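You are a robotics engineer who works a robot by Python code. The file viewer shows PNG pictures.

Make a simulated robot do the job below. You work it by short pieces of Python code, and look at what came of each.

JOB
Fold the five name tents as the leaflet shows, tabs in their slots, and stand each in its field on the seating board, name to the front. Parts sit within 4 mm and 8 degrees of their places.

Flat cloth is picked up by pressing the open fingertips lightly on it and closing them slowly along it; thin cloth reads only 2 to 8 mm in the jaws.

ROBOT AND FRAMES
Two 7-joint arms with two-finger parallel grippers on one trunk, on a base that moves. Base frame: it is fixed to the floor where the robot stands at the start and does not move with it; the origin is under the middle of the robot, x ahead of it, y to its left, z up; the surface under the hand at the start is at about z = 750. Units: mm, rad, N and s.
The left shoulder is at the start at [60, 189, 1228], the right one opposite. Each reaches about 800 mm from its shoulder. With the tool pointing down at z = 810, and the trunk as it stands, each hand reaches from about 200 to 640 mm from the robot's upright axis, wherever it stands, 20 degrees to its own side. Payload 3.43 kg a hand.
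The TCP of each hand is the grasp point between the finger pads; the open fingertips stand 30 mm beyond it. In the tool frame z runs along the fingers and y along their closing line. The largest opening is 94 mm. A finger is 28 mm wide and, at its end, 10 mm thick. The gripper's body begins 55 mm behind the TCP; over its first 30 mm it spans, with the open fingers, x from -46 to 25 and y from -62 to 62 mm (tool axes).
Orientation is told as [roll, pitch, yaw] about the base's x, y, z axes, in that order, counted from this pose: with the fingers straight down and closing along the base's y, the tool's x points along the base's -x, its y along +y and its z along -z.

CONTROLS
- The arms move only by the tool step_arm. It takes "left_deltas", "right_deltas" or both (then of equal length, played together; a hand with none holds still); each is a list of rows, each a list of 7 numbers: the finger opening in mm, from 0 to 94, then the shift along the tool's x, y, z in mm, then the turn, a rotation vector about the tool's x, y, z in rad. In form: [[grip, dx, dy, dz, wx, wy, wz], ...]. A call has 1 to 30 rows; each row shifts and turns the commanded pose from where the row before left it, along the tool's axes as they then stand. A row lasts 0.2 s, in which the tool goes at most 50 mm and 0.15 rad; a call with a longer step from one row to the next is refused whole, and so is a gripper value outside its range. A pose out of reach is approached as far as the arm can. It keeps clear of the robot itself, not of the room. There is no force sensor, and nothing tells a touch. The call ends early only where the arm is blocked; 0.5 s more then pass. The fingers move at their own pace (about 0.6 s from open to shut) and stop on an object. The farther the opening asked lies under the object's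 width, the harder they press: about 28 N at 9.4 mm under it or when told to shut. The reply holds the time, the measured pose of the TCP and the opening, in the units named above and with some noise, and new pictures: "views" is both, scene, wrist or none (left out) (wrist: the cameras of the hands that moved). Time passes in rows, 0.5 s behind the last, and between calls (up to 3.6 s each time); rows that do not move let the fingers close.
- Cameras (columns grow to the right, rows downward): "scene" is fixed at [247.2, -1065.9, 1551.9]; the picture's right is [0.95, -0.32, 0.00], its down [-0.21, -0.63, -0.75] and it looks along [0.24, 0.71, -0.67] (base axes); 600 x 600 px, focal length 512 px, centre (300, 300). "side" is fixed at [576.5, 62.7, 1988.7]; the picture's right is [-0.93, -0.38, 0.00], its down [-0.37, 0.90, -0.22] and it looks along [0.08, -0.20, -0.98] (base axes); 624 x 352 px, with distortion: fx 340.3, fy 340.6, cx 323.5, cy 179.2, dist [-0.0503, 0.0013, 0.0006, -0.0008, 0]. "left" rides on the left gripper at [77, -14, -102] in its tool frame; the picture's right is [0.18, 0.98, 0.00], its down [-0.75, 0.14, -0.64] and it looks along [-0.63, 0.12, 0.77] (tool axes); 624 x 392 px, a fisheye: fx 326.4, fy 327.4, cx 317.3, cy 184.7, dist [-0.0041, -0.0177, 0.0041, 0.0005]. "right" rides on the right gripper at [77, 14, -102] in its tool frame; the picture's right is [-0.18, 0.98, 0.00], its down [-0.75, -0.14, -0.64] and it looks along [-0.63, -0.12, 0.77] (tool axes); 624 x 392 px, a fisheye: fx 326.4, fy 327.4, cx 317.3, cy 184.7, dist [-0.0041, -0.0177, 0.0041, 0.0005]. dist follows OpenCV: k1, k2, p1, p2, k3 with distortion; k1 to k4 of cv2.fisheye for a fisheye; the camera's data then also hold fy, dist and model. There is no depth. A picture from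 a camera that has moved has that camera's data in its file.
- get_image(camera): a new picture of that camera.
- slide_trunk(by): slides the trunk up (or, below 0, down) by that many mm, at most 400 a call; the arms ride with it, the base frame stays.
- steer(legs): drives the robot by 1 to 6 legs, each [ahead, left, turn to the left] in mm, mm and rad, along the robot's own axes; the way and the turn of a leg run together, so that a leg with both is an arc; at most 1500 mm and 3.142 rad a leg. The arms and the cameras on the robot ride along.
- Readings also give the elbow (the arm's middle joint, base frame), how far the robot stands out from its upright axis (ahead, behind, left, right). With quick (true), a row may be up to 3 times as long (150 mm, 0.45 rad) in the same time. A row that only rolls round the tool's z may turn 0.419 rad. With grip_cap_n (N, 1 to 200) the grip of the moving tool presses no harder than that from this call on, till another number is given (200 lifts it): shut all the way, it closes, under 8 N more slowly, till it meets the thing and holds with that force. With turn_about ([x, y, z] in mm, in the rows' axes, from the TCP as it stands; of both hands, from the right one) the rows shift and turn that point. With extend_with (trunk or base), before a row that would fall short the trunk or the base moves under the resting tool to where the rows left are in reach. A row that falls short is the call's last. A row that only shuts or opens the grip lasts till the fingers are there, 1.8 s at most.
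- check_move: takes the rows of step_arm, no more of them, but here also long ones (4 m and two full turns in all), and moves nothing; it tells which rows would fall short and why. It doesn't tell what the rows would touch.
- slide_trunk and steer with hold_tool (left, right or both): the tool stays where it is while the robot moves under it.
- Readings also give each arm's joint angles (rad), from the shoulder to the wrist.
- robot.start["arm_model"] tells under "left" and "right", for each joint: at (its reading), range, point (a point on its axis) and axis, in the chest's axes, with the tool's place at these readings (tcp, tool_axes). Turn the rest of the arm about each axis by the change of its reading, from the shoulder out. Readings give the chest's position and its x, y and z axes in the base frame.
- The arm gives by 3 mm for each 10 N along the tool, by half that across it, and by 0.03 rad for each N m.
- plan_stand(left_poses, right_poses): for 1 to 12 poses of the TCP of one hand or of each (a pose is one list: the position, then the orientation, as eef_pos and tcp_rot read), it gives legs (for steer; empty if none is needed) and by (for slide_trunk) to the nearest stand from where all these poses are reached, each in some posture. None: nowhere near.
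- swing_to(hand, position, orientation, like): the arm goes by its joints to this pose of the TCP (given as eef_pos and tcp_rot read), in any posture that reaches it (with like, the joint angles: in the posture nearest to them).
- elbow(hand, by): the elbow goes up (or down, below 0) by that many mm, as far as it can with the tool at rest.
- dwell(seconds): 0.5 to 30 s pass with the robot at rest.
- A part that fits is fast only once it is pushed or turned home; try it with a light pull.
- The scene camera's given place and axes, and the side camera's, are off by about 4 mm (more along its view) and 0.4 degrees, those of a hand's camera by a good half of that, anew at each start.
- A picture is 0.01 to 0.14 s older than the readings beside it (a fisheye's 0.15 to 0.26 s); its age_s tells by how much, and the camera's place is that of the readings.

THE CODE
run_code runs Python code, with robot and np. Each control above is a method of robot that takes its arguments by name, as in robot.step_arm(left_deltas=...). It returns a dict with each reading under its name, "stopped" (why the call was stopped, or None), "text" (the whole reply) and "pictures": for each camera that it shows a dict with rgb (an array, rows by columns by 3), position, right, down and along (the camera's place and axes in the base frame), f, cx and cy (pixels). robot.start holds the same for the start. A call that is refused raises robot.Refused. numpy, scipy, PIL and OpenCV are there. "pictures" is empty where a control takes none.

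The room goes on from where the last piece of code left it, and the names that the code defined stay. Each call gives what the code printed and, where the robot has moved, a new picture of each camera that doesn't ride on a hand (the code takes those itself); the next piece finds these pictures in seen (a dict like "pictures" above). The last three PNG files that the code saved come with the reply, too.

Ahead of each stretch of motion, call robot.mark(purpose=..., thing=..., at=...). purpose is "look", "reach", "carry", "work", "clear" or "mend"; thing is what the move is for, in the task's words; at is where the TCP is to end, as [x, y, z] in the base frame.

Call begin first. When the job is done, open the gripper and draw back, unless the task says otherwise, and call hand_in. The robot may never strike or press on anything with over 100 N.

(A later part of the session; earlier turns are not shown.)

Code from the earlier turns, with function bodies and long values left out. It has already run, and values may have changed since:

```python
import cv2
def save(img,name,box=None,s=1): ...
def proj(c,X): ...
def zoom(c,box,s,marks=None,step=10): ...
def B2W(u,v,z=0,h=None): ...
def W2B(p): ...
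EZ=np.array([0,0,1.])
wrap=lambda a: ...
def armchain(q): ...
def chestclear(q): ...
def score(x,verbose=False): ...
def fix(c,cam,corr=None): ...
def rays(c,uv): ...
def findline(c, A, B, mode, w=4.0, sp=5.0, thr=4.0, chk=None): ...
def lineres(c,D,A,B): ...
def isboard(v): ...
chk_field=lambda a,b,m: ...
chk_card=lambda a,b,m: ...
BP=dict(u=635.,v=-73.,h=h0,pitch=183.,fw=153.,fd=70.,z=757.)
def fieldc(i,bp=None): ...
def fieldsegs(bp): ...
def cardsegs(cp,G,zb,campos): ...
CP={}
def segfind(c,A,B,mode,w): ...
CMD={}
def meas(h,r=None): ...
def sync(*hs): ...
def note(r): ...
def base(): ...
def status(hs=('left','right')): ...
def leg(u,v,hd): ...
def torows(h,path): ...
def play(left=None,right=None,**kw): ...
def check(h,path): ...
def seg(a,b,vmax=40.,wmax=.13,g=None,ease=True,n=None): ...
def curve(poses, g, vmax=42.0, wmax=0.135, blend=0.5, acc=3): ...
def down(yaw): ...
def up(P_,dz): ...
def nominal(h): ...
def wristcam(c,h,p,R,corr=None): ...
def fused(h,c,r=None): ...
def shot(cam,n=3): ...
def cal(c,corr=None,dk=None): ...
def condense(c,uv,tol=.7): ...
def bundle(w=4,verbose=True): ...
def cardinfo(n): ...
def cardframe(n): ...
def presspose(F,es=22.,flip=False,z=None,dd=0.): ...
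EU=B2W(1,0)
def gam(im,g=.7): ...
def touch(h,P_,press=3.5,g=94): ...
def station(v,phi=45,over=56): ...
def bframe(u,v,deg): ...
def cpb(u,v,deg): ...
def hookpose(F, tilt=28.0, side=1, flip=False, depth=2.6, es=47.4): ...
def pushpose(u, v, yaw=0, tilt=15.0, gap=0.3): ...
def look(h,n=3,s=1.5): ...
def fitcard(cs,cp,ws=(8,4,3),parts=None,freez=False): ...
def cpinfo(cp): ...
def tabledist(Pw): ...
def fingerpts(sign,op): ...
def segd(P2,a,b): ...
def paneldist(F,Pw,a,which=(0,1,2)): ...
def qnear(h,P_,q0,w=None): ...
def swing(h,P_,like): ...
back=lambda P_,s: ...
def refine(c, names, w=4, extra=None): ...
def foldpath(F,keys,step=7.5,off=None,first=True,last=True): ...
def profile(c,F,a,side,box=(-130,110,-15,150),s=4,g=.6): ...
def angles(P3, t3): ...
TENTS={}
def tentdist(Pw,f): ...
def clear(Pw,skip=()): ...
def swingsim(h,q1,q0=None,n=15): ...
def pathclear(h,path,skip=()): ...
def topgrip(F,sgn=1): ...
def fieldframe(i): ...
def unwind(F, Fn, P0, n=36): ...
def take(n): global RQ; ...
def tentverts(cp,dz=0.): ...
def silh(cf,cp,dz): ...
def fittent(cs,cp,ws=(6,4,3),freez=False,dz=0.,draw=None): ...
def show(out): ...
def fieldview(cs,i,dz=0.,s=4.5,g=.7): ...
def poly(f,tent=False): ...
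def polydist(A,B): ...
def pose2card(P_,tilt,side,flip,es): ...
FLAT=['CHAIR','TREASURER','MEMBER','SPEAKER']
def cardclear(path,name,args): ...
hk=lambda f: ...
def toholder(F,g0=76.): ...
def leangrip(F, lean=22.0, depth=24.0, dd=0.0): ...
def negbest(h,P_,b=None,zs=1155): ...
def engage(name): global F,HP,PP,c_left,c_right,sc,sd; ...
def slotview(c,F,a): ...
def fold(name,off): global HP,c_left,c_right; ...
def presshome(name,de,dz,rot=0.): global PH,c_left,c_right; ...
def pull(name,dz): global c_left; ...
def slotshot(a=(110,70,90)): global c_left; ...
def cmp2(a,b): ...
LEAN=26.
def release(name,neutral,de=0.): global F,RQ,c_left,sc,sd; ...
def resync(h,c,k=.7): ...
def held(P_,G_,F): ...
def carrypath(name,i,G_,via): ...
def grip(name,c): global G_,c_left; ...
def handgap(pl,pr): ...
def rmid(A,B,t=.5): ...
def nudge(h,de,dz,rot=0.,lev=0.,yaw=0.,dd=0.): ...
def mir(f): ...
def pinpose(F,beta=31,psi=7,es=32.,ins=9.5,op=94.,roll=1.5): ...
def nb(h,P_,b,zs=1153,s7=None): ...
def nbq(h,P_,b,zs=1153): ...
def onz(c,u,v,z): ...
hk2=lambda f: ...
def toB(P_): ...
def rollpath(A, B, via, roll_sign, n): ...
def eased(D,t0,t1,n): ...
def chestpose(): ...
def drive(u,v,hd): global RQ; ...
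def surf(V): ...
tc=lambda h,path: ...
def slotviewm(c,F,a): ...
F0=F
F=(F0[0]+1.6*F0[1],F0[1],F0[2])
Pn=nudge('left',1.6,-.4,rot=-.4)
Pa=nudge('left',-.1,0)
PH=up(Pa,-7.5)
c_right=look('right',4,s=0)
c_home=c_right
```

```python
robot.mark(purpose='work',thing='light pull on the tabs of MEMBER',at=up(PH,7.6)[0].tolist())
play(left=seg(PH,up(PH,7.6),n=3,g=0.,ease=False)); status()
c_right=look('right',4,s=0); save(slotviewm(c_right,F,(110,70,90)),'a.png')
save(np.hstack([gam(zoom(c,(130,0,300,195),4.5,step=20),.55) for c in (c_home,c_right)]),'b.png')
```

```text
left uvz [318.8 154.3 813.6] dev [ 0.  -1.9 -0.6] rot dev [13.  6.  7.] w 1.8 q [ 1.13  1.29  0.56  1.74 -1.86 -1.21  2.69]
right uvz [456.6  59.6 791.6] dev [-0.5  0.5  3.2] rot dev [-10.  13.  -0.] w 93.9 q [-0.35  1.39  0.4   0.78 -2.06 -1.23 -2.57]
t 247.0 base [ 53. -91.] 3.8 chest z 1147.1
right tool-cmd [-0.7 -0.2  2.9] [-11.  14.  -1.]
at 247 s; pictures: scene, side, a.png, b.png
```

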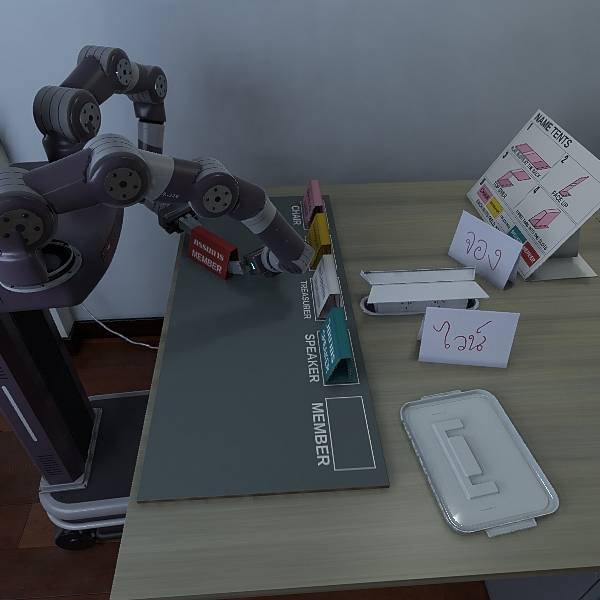

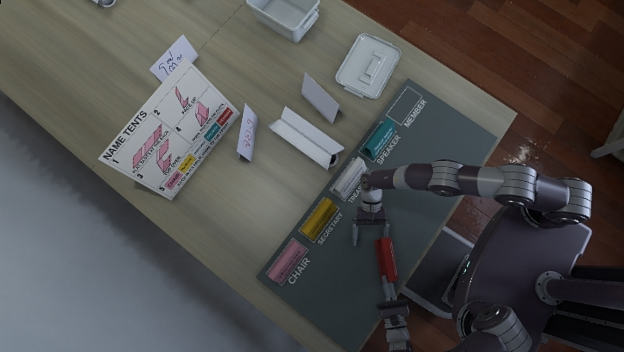

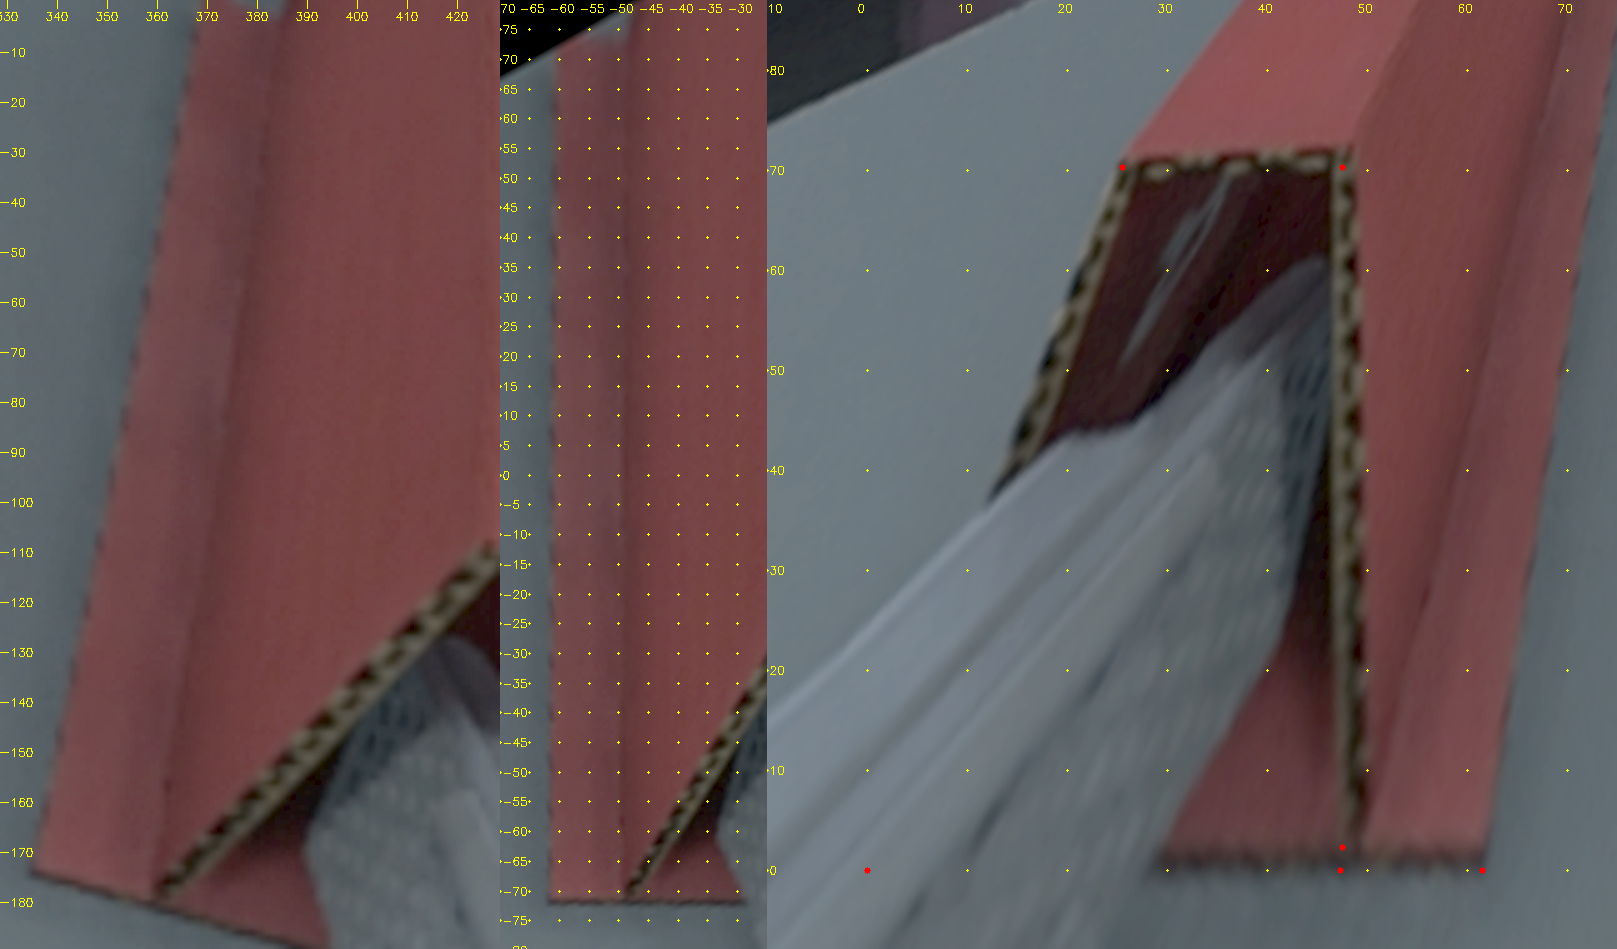

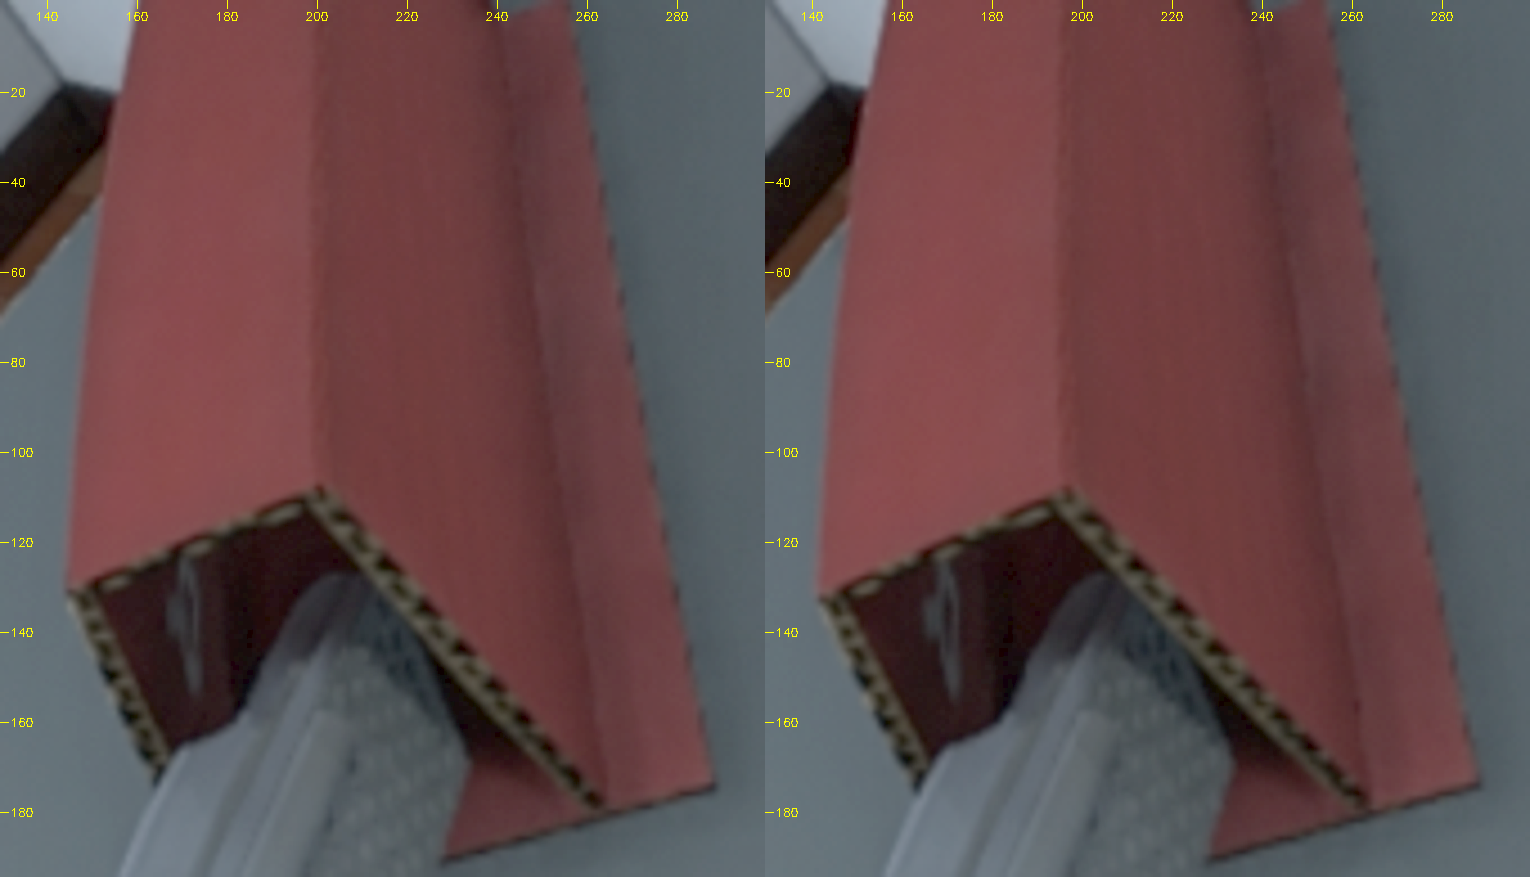

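```python
FLAT.remove('MEMBER'); C1,e,d=F; TENTS['MEMBER']=F
N_=up(PH,4.8); Wd=back(N_,42)
pl0=[N_+(0.,),N_+(10.,),N_+(10.,)]+seg(N_,Wd,vmax=18,g=10.)
pl=curve([Wd,up(back(Wd,75),22)],(10,60),vmax=16)
R0_=(CMD['right'][0]+4*EZ+1.5*e,CMD['right'][1]); R1=back(R0_,45); H=up(leangrip(F,LEAN),48)
M=(R1[0]+62*EZ-25*d-8*e,rmid(R1[1],H[1],.45))
pr=[R0_+(94.,)]+curve([R0_,R1,M,H],94,vmax=32,blend=.25)
pc=pathclear('right',pr); t1=check('left',pl0+pl); t2=check('right',pr); print(pc,tc('right',pr),t1,t2,handgap(pl,pr),pathclear('left',pl))
assert 'every' in t1 and pc[5:].min()>10 and tc('right',pr).min()>30 and handgap(pl,pr).min()>50
robot.mark(purpose='clear',thing='folded MEMBER tent',at=pl[-1][0].tolist())
play(left=pl0)
robot.mark(purpose='reach',thing='ridge of the MEMBER tent',at=leangrip(F,LEAN)[0].tolist())
play(pl,pr); status()
c_right=look('right'); sc=shot('scene'); sd=shot('side')
cp=np.r_[C1[:2],np.arctan2(e[1],e[0])]; print(cpinfo(cp))
for c in (sc,sd,c_right): show(fittent([cal(c)],cp))
cpn=show(fittent([cal(c) for c in (sc,sd,c_right)],cp,draw='a.png'))
```

```text
[ 0.  0.  1.  7. 11. 13. 16. 20. 24. 27.] [ 42.  39.  33.  46.  79. 110. 138. 167. 187. 197.] every row is in reach every row is in reach [145. 161. 189. 205. 208. 202. 185. 163. 146. 137.] [20. 29. 36. 43. 51. 60. 66. 69.]
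left uvz [238.5 239.  856.5] dev [-0.1  0.6  0.8] rot dev [-3.  3.  9.] w 60.0 q [ 1.51  1.18  0.42  1.76 -2.33 -1.22  2.97]
right uvz [361.1  88.6 888.7] dev [-2.4  0.1 -1.1] rot dev [-2. -5.  4.] w 93.9 q [-0.72  0.65  0.58  1.39 -2.37 -0.67 -2.22]
t 251.5 base [ 53. -91.] 3.8 chest z 1147.2
right tool-cmd [-2.7 -0.6 -0.9] [-4. -4.  4.]
([339.9, 66.3], 44.2)
([340.7, 64.7], 43.3) (4, 1.2, 0.0)
([332.5, 65.2], 36.9) (11, 1.07, 0.0)
([339.5, 65.8], 44.5) (7, 0.45, 0.0)
([339.6, 65.6], 44.6) (23, 1.24, 0.0)
at 251 s; pictures: scene, side, right.png, a.png
```

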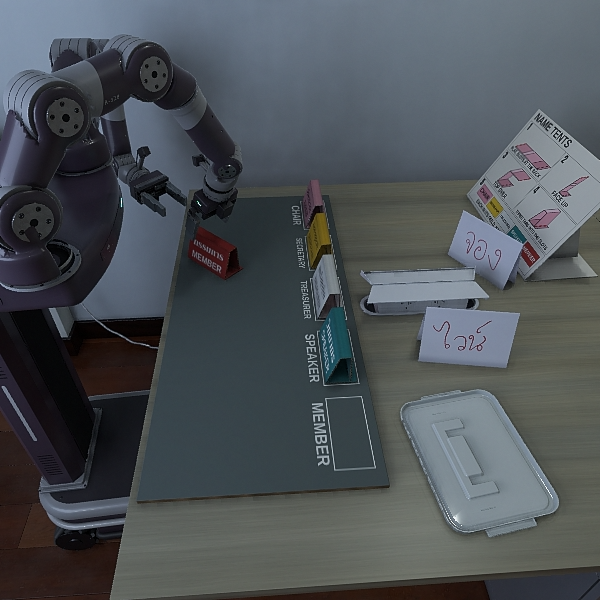

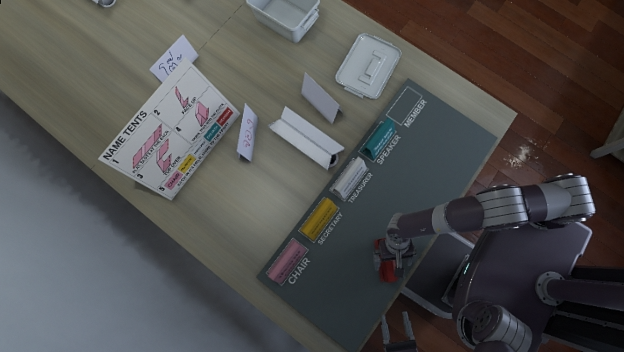

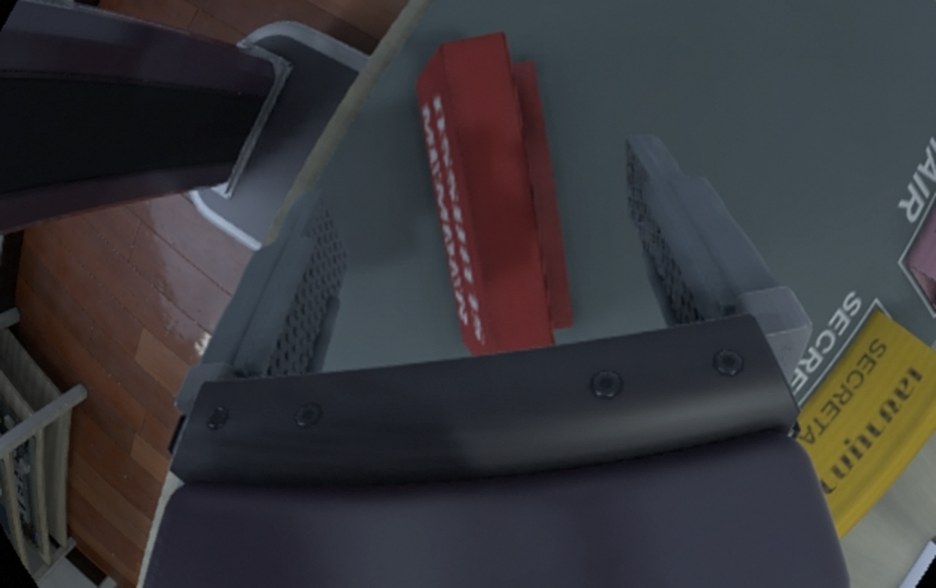

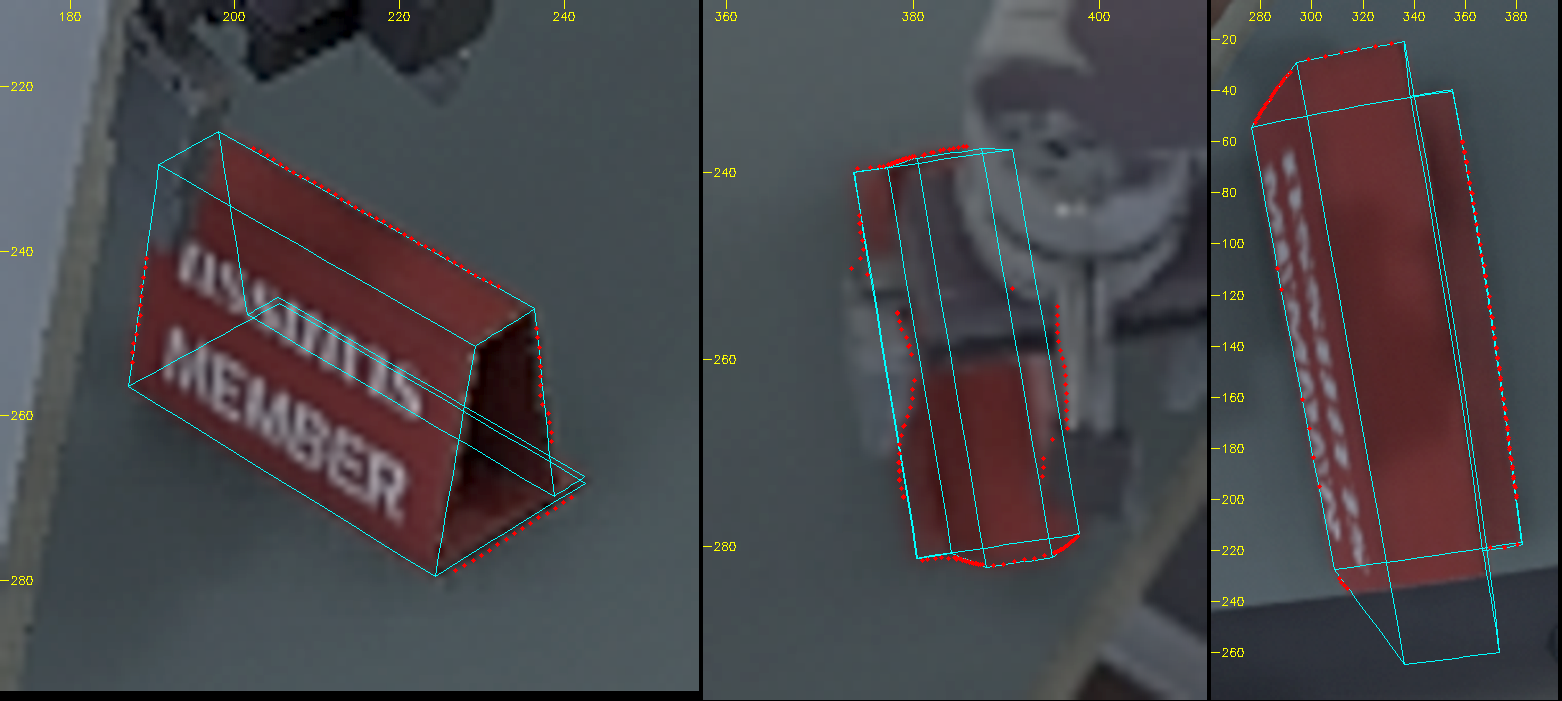

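```python
CP['MEMBER']=cpn; F=mir(cardframe('MEMBER')); TENTS['MEMBER']=F; G_=leangrip(F,LEAN)
robot.mark(purpose='reach',thing='ridge of the MEMBER tent',at=G_[0].tolist())
resync('right',c_right,.3)
play(right=curve([CMD['right'],G_],(94,46),vmax=22))
play(right=[G_+(0.,)],grip_cap_n=8); status(['right']); c_right=look('right')
TF=leangrip(mir(fieldframe(4)),LEAN)
pr=curve([G_,up(G_,35)]+[up(leangrip(mir(f),LEAN),35) for f in (bframe(430,-150,20),bframe(510,-415,3))]+[up(TF,30),up(TF,5)],0.,blend=.35)
print(len(pr),'tent to tents',[round(min(polydist(poly(held(P_,G_,F),True),poly(f,True)) for P_ in pr)) for n,f in TENTS.items() if n!='MEMBER'],'hand',pathclear('right',[(p,R,46) for p,R,g in pr],['MEMBER']).min())
print(check('right',pr+[up(TF,-3)+(0.,),up(TF,65)+(0.,)]))
print([np.round(W2B(p)).tolist() for p,R,g in pr])
```

```text
right uvz [363.   87.1 843.2] dev [ 0.  -0.8  1.4] rot dev [-9.  5. -1.] w 32.5 q [-0.71  0.78  0.61  1.29 -2.32 -0.64 -2.28]
t 254.3 base [ 53. -91.] 3.8 chest z 1147.2
right tool-cmd [ 0.4 -0.7  0.9] [-10.   5.  -1.]
18 tent to tents [157, 240, 102, 23] hand 51.0
every row is in reach
[[363.0, 87.0, 856.0], [369.0, 73.0, 876.0], [386.0, 35.0, 877.0], [402.0, -4.0, 877.0], [419.0, -42.0, 877.0], [435.0, -81.0, 877.0], [452.0, -119.0, 877.0], [466.0, -159.0, 877.0], [478.0, -199.0, 877.0], [490.0, -239.0, 877.0], [502.0, -279.0, 877.0], [514.0, -319.0, 877.0], [526.0, -359.0, 877.0], [539.0, -399.0, 877.0], [572.0, -422.0, 875.0], [612.0, -433.0, 873.0], [635.0, -439.0, 861.0], [637.0, -440.0, 847.0]]
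at 254 s; pictures: scene, side, right.png
```

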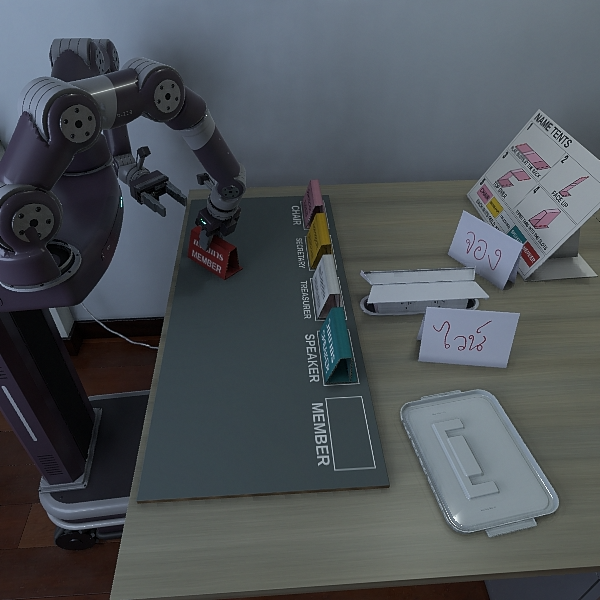

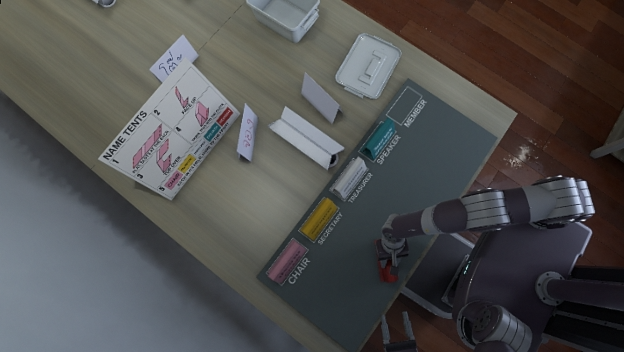

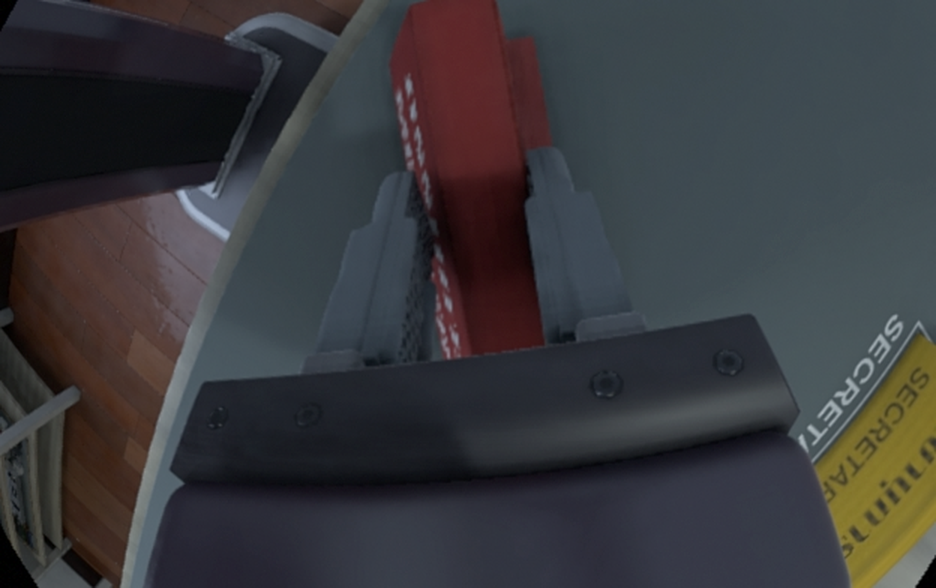

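```python
pr=curve([G_,up(G_,35)]+[up(leangrip(mir(f),LEAN),35) for f in (bframe(420,-150,20),bframe(490,-440,0))]+[up(TF,30),up(TF,8)],0.,blend=.35)
gaps=[round(min(polydist(poly(held(P_,G_,F),True),poly(f,True)) for P_ in pr)) for n,f in TENTS.items() if n!='MEMBER']; t=check('right',pr); print(gaps,t); assert min(gaps)>33 and 'every' in t
robot.mark(purpose='carry',thing='MEMBER tent into its field',at=TF[0].tolist())
play(right=pr); status()
c_right=look('right',4); sd=shot('side'); sc=shot('scene')
hz=c_right['tool'][0][2]-G_[0][2]-1.1; print('height',hz)
save(np.vstack([fieldview([c_right],4),fieldview([c_right],4,dz=hz+2.6)]),'a.png')
```

```text
[159, 240, 111, 41] every row is in reach
left uvz [237.4 239.  855.4] dev [-1.1  0.6 -0.3] rot dev [-2.  4.  8.] w 60.0 q [ 1.51  1.19  0.42  1.76 -2.33 -1.23  2.98]
right uvz [ 641.6 -439.4  852.3] dev [4.7 0.3 2.5] rot dev [-5. -1.  0.] w 32.7 q [ 0.52  1.49  0.06  0.5  -2.73 -1.33 -2.17]
t 258.8 base [ 53. -91.] 3.8 chest z 1146.4
right tool-cmd [4.2 0.4 2.1] [-6. -1. -0.]
height 8.9929458664516
at 259 s; pictures: scene, side, right.png, a.png
```

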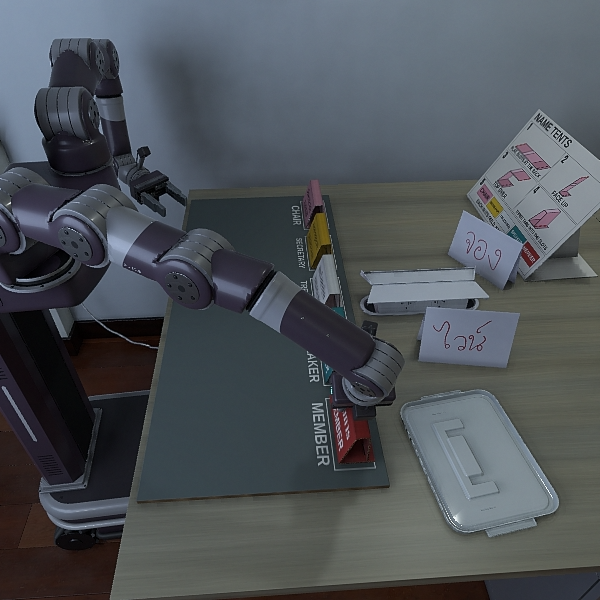

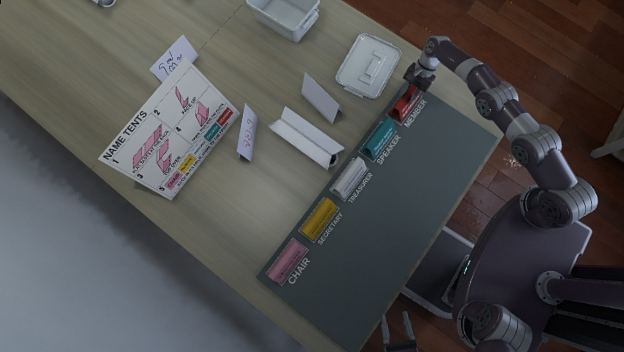

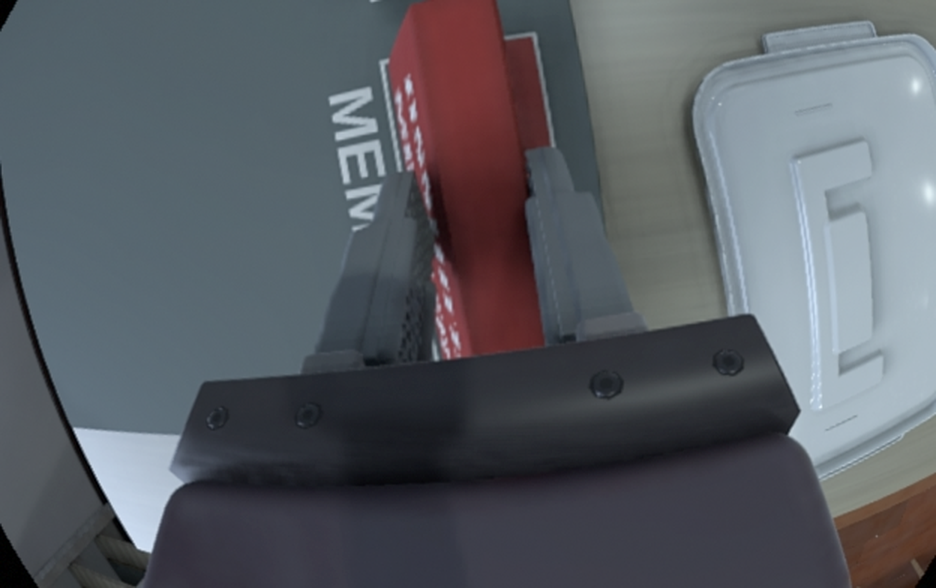

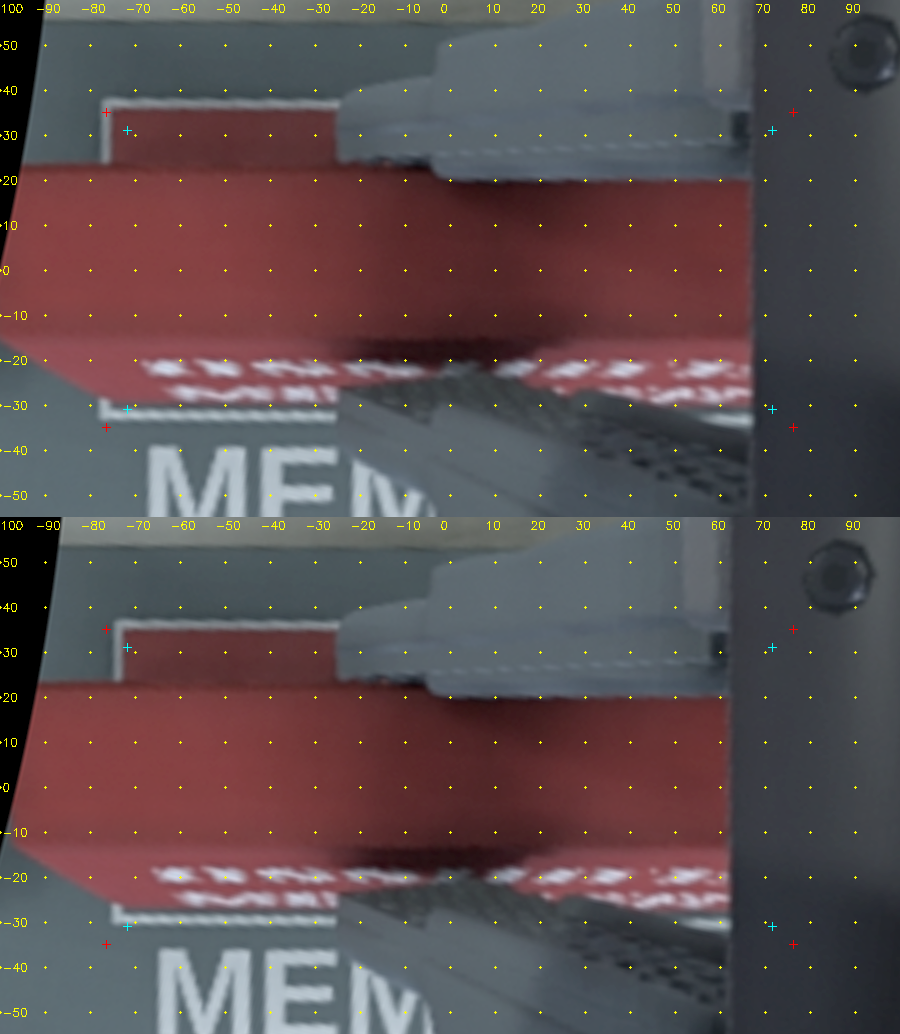

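```python
P0=CMD['right']; PD=(P0[0]-1.3*EU-9.8*EZ,P0[1])
play(right=[up(PD,7)+(0.,),up(PD,4)+(0.,),up(PD,1.5)+(0.,),PD+(0.,)]); status(['right'])
c_right=look('right',4,s=0); sd=shot('side'); sc=shot('scene')
save(np.vstack([fieldview([c_right],4,dz=1.3),fieldview([sc],4)]),'a.png')
```

```text
right uvz [ 638.1 -439.6  842.8] dev [2.5 0.1 2.8] rot dev [-5. -1.  0.] w 32.7 q [ 0.53  1.51  0.06  0.49 -2.73 -1.32 -2.18]
t 259.9 base [ 53. -91.] 3.8 chest z 1146.4
right tool-cmd [ 2.6 -0.8  2.7] [-5. -2. -1.]
at 260 s; pictures: scene, side, a.png
```

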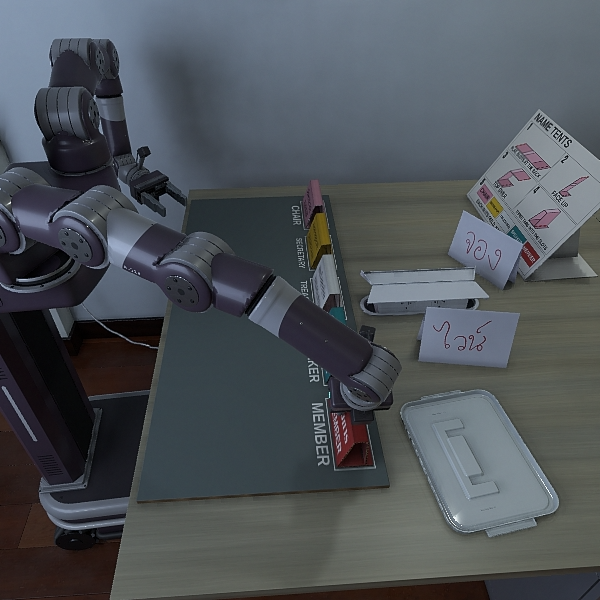

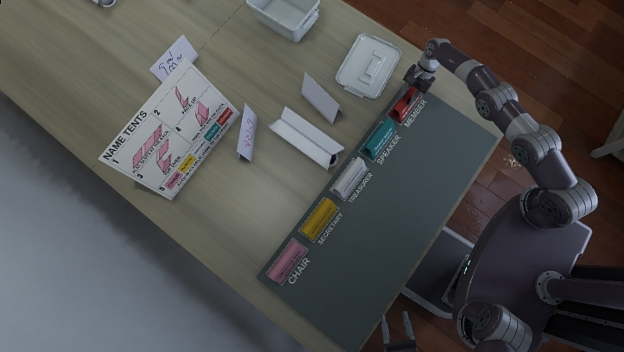

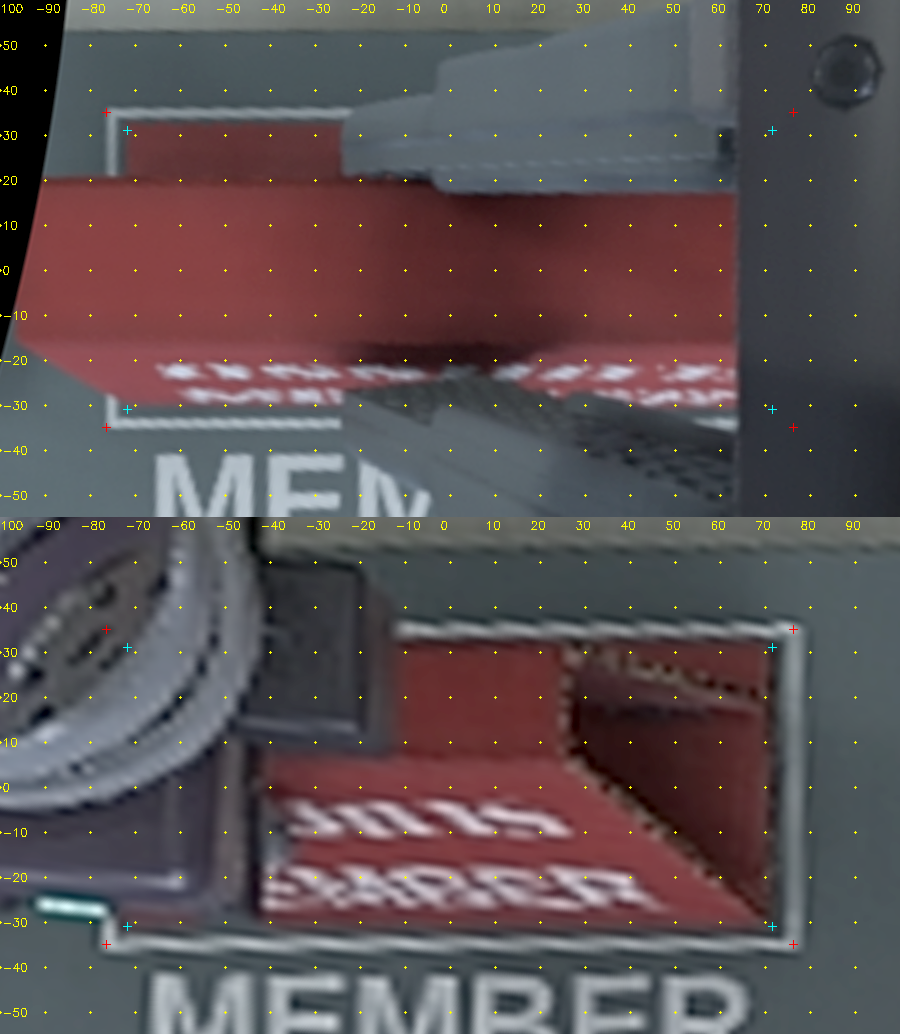

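```python
TENTS['MEMBER']=fieldframe(4)
END=(B2W(420,-360,935),PD[1])
pr=curve([PD,up(PD,66),END],(46,80),vmax=34,blend=.3); pc=pathclear('right',pr); t=check('right',pr); print(pc,t); assert 'every' in t and pc[2:].min()>20
robot.mark(purpose='clear',thing='MEMBER tent',at=END[0].tolist())
play(right=[PD+(46.,)],grip_cap_n=200); play(right=pr); status()
sc=shot('scene',6); sd=shot('side',6); c_right=look('right'); c_left=look('left',s=0)
save(np.vstack([np.hstack([fieldview([sd],i,s=3.2),fieldview([sc],i,s=3.2)]) for i in range(5)]),'a.png')
save(gam(zoom(sc,(280,170,400,490),4,step=20),.6),'b.png')
```

```text
[  0.   6.  37.  44.  48.  56.  74.  98. 124. 141. 142.] every row is in reach
left uvz [237.2 239.2 855.4] dev [-1.4  0.9 -0.3] rot dev [-1.  4.  9.] w 60.0 q [ 1.51  1.21  0.42  1.74 -2.33 -1.23  2.98]
right uvz [ 419.3 -362.4  937.5] dev [-0.7 -2.4  2.5] rot dev [-4. -2.  2.] w 79.7 q [ 0.6   0.31  0.72  1.7  -2.56 -0.74 -2.61]
t 263.9 base [ 53. -91.] 3.8 chest z 1152.8
right tool-cmd [-0.6 -2.4  2.2] [-5. -1.  1.]
left tool-cmd [-0.1  1.8 -0.8] [-3.  4.  7.]
at 264 s; pictures: scene, side, right.png, a.png, b.png
```

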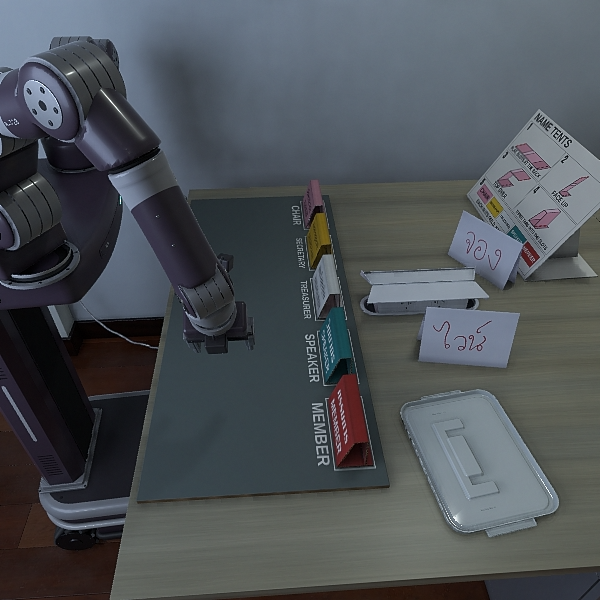

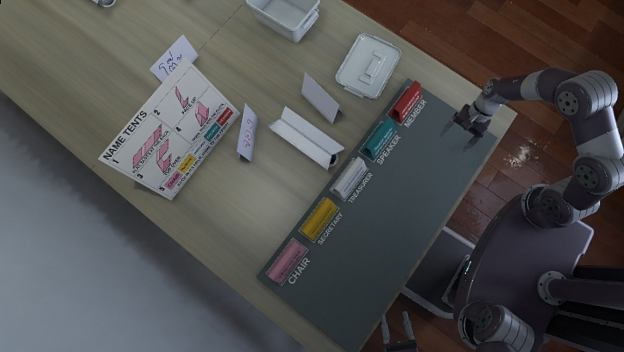

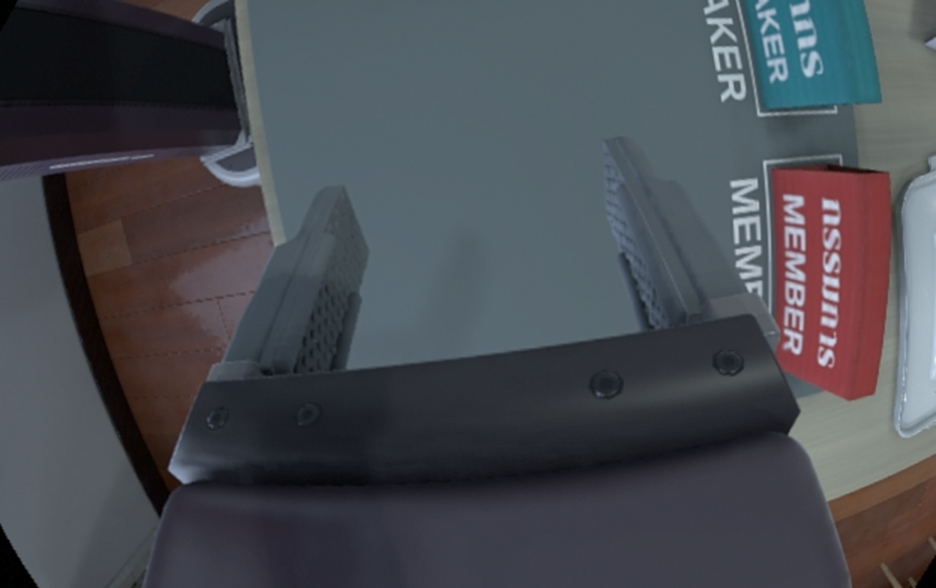

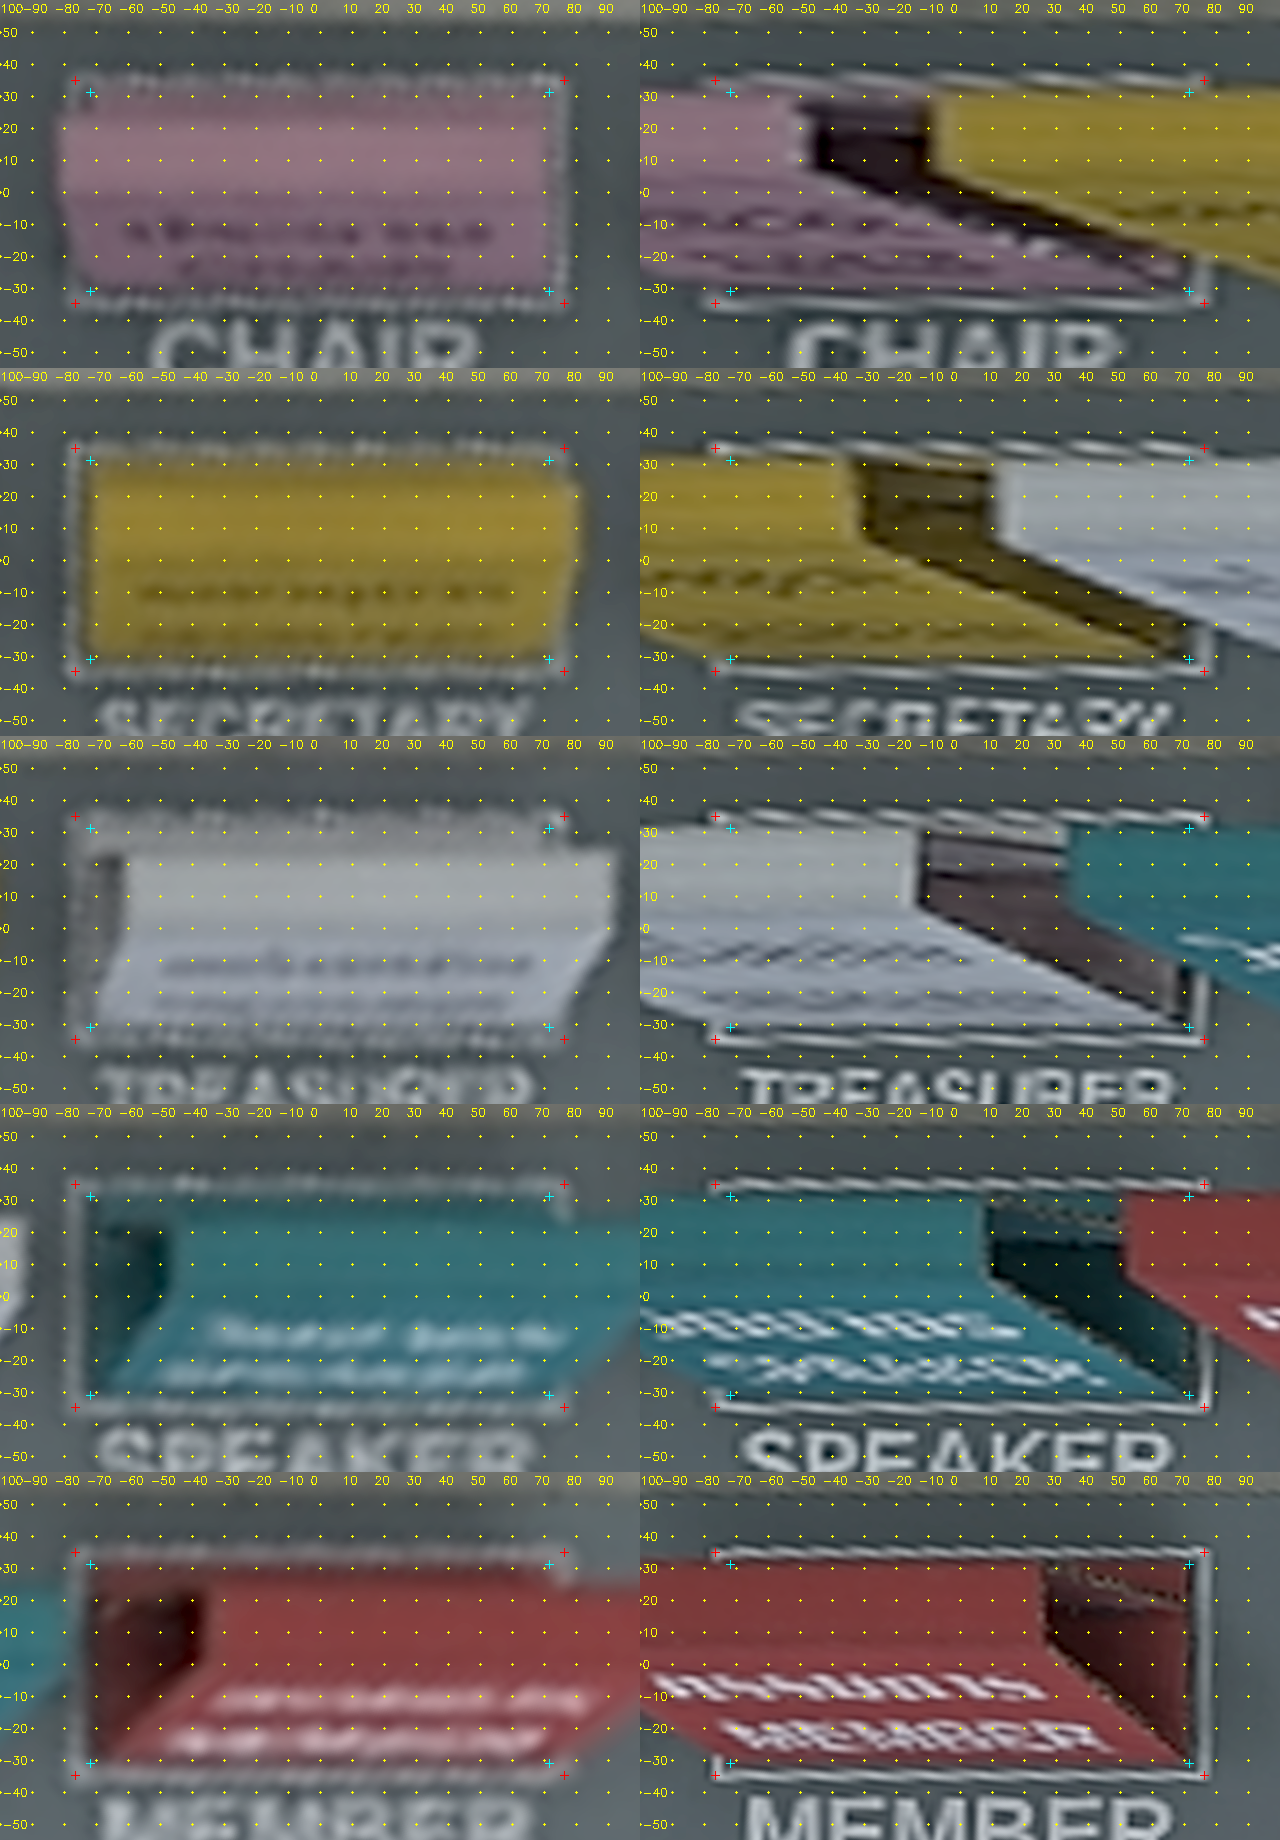

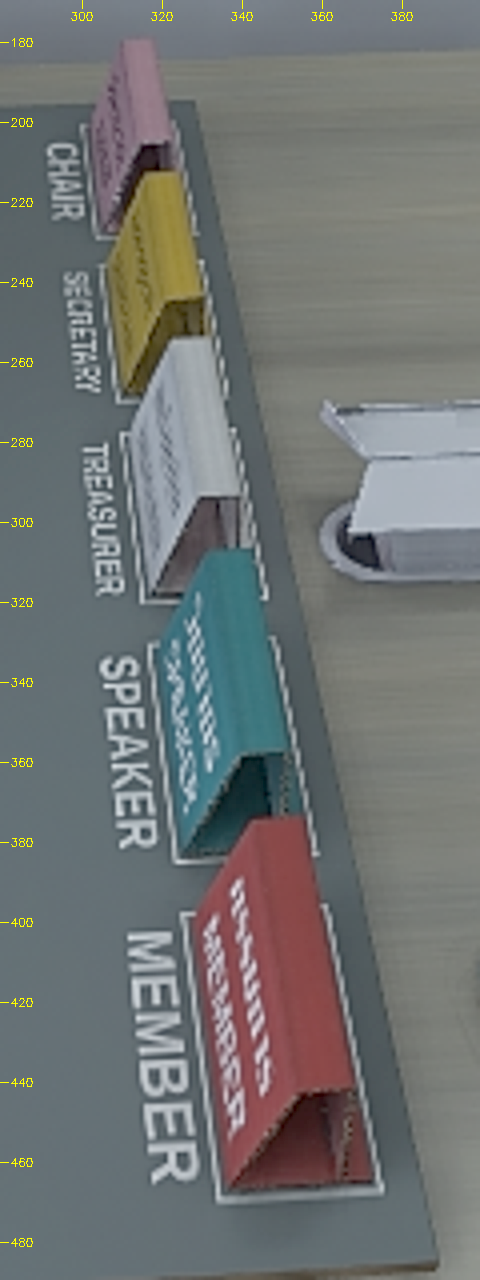

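```python
st=robot.start['pictures']; print(list(st))
rows=[]
for n,c in (('scene',sc),('side',sd)):
    if n in st:
        a=st[n]['rgb'].astype(float); b=c['rgb'].astype(float); df=np.clip(np.abs(cv2.GaussianBlur(a*b.mean()/a.mean()-b,(0,0),1))*4,0,255)
        rows.append(np.pad(np.hstack([a,b,df]),((0,0),(0,1872-3*a.shape[1]),(0,0))))
if rows: save(np.vstack(rows),'a.png')
cf=cal(sc); lo=np.array([285,172]); s_=6; im=gam(zoom(sc,(285,172,385,480),s_,step=20),.6).copy()
for i in range(5):
    f=fieldframe(i); V=tentverts(np.r_[f[0][:2],BP['h']])
    for p in proj(cf,V.reshape(-1,3)): cv2.circle(im,tuple(np.round((p+.5-lo)*s_).astype(int).tolist()),3,(0,255,255),-1)
h=im.shape[0]//2; save(np.hstack([im[:h],im[h:2*h]]),'b.png')
```

```text
['scene', 'right', 'left', 'side']
at 264 s; pictures: a.png, b.png
```

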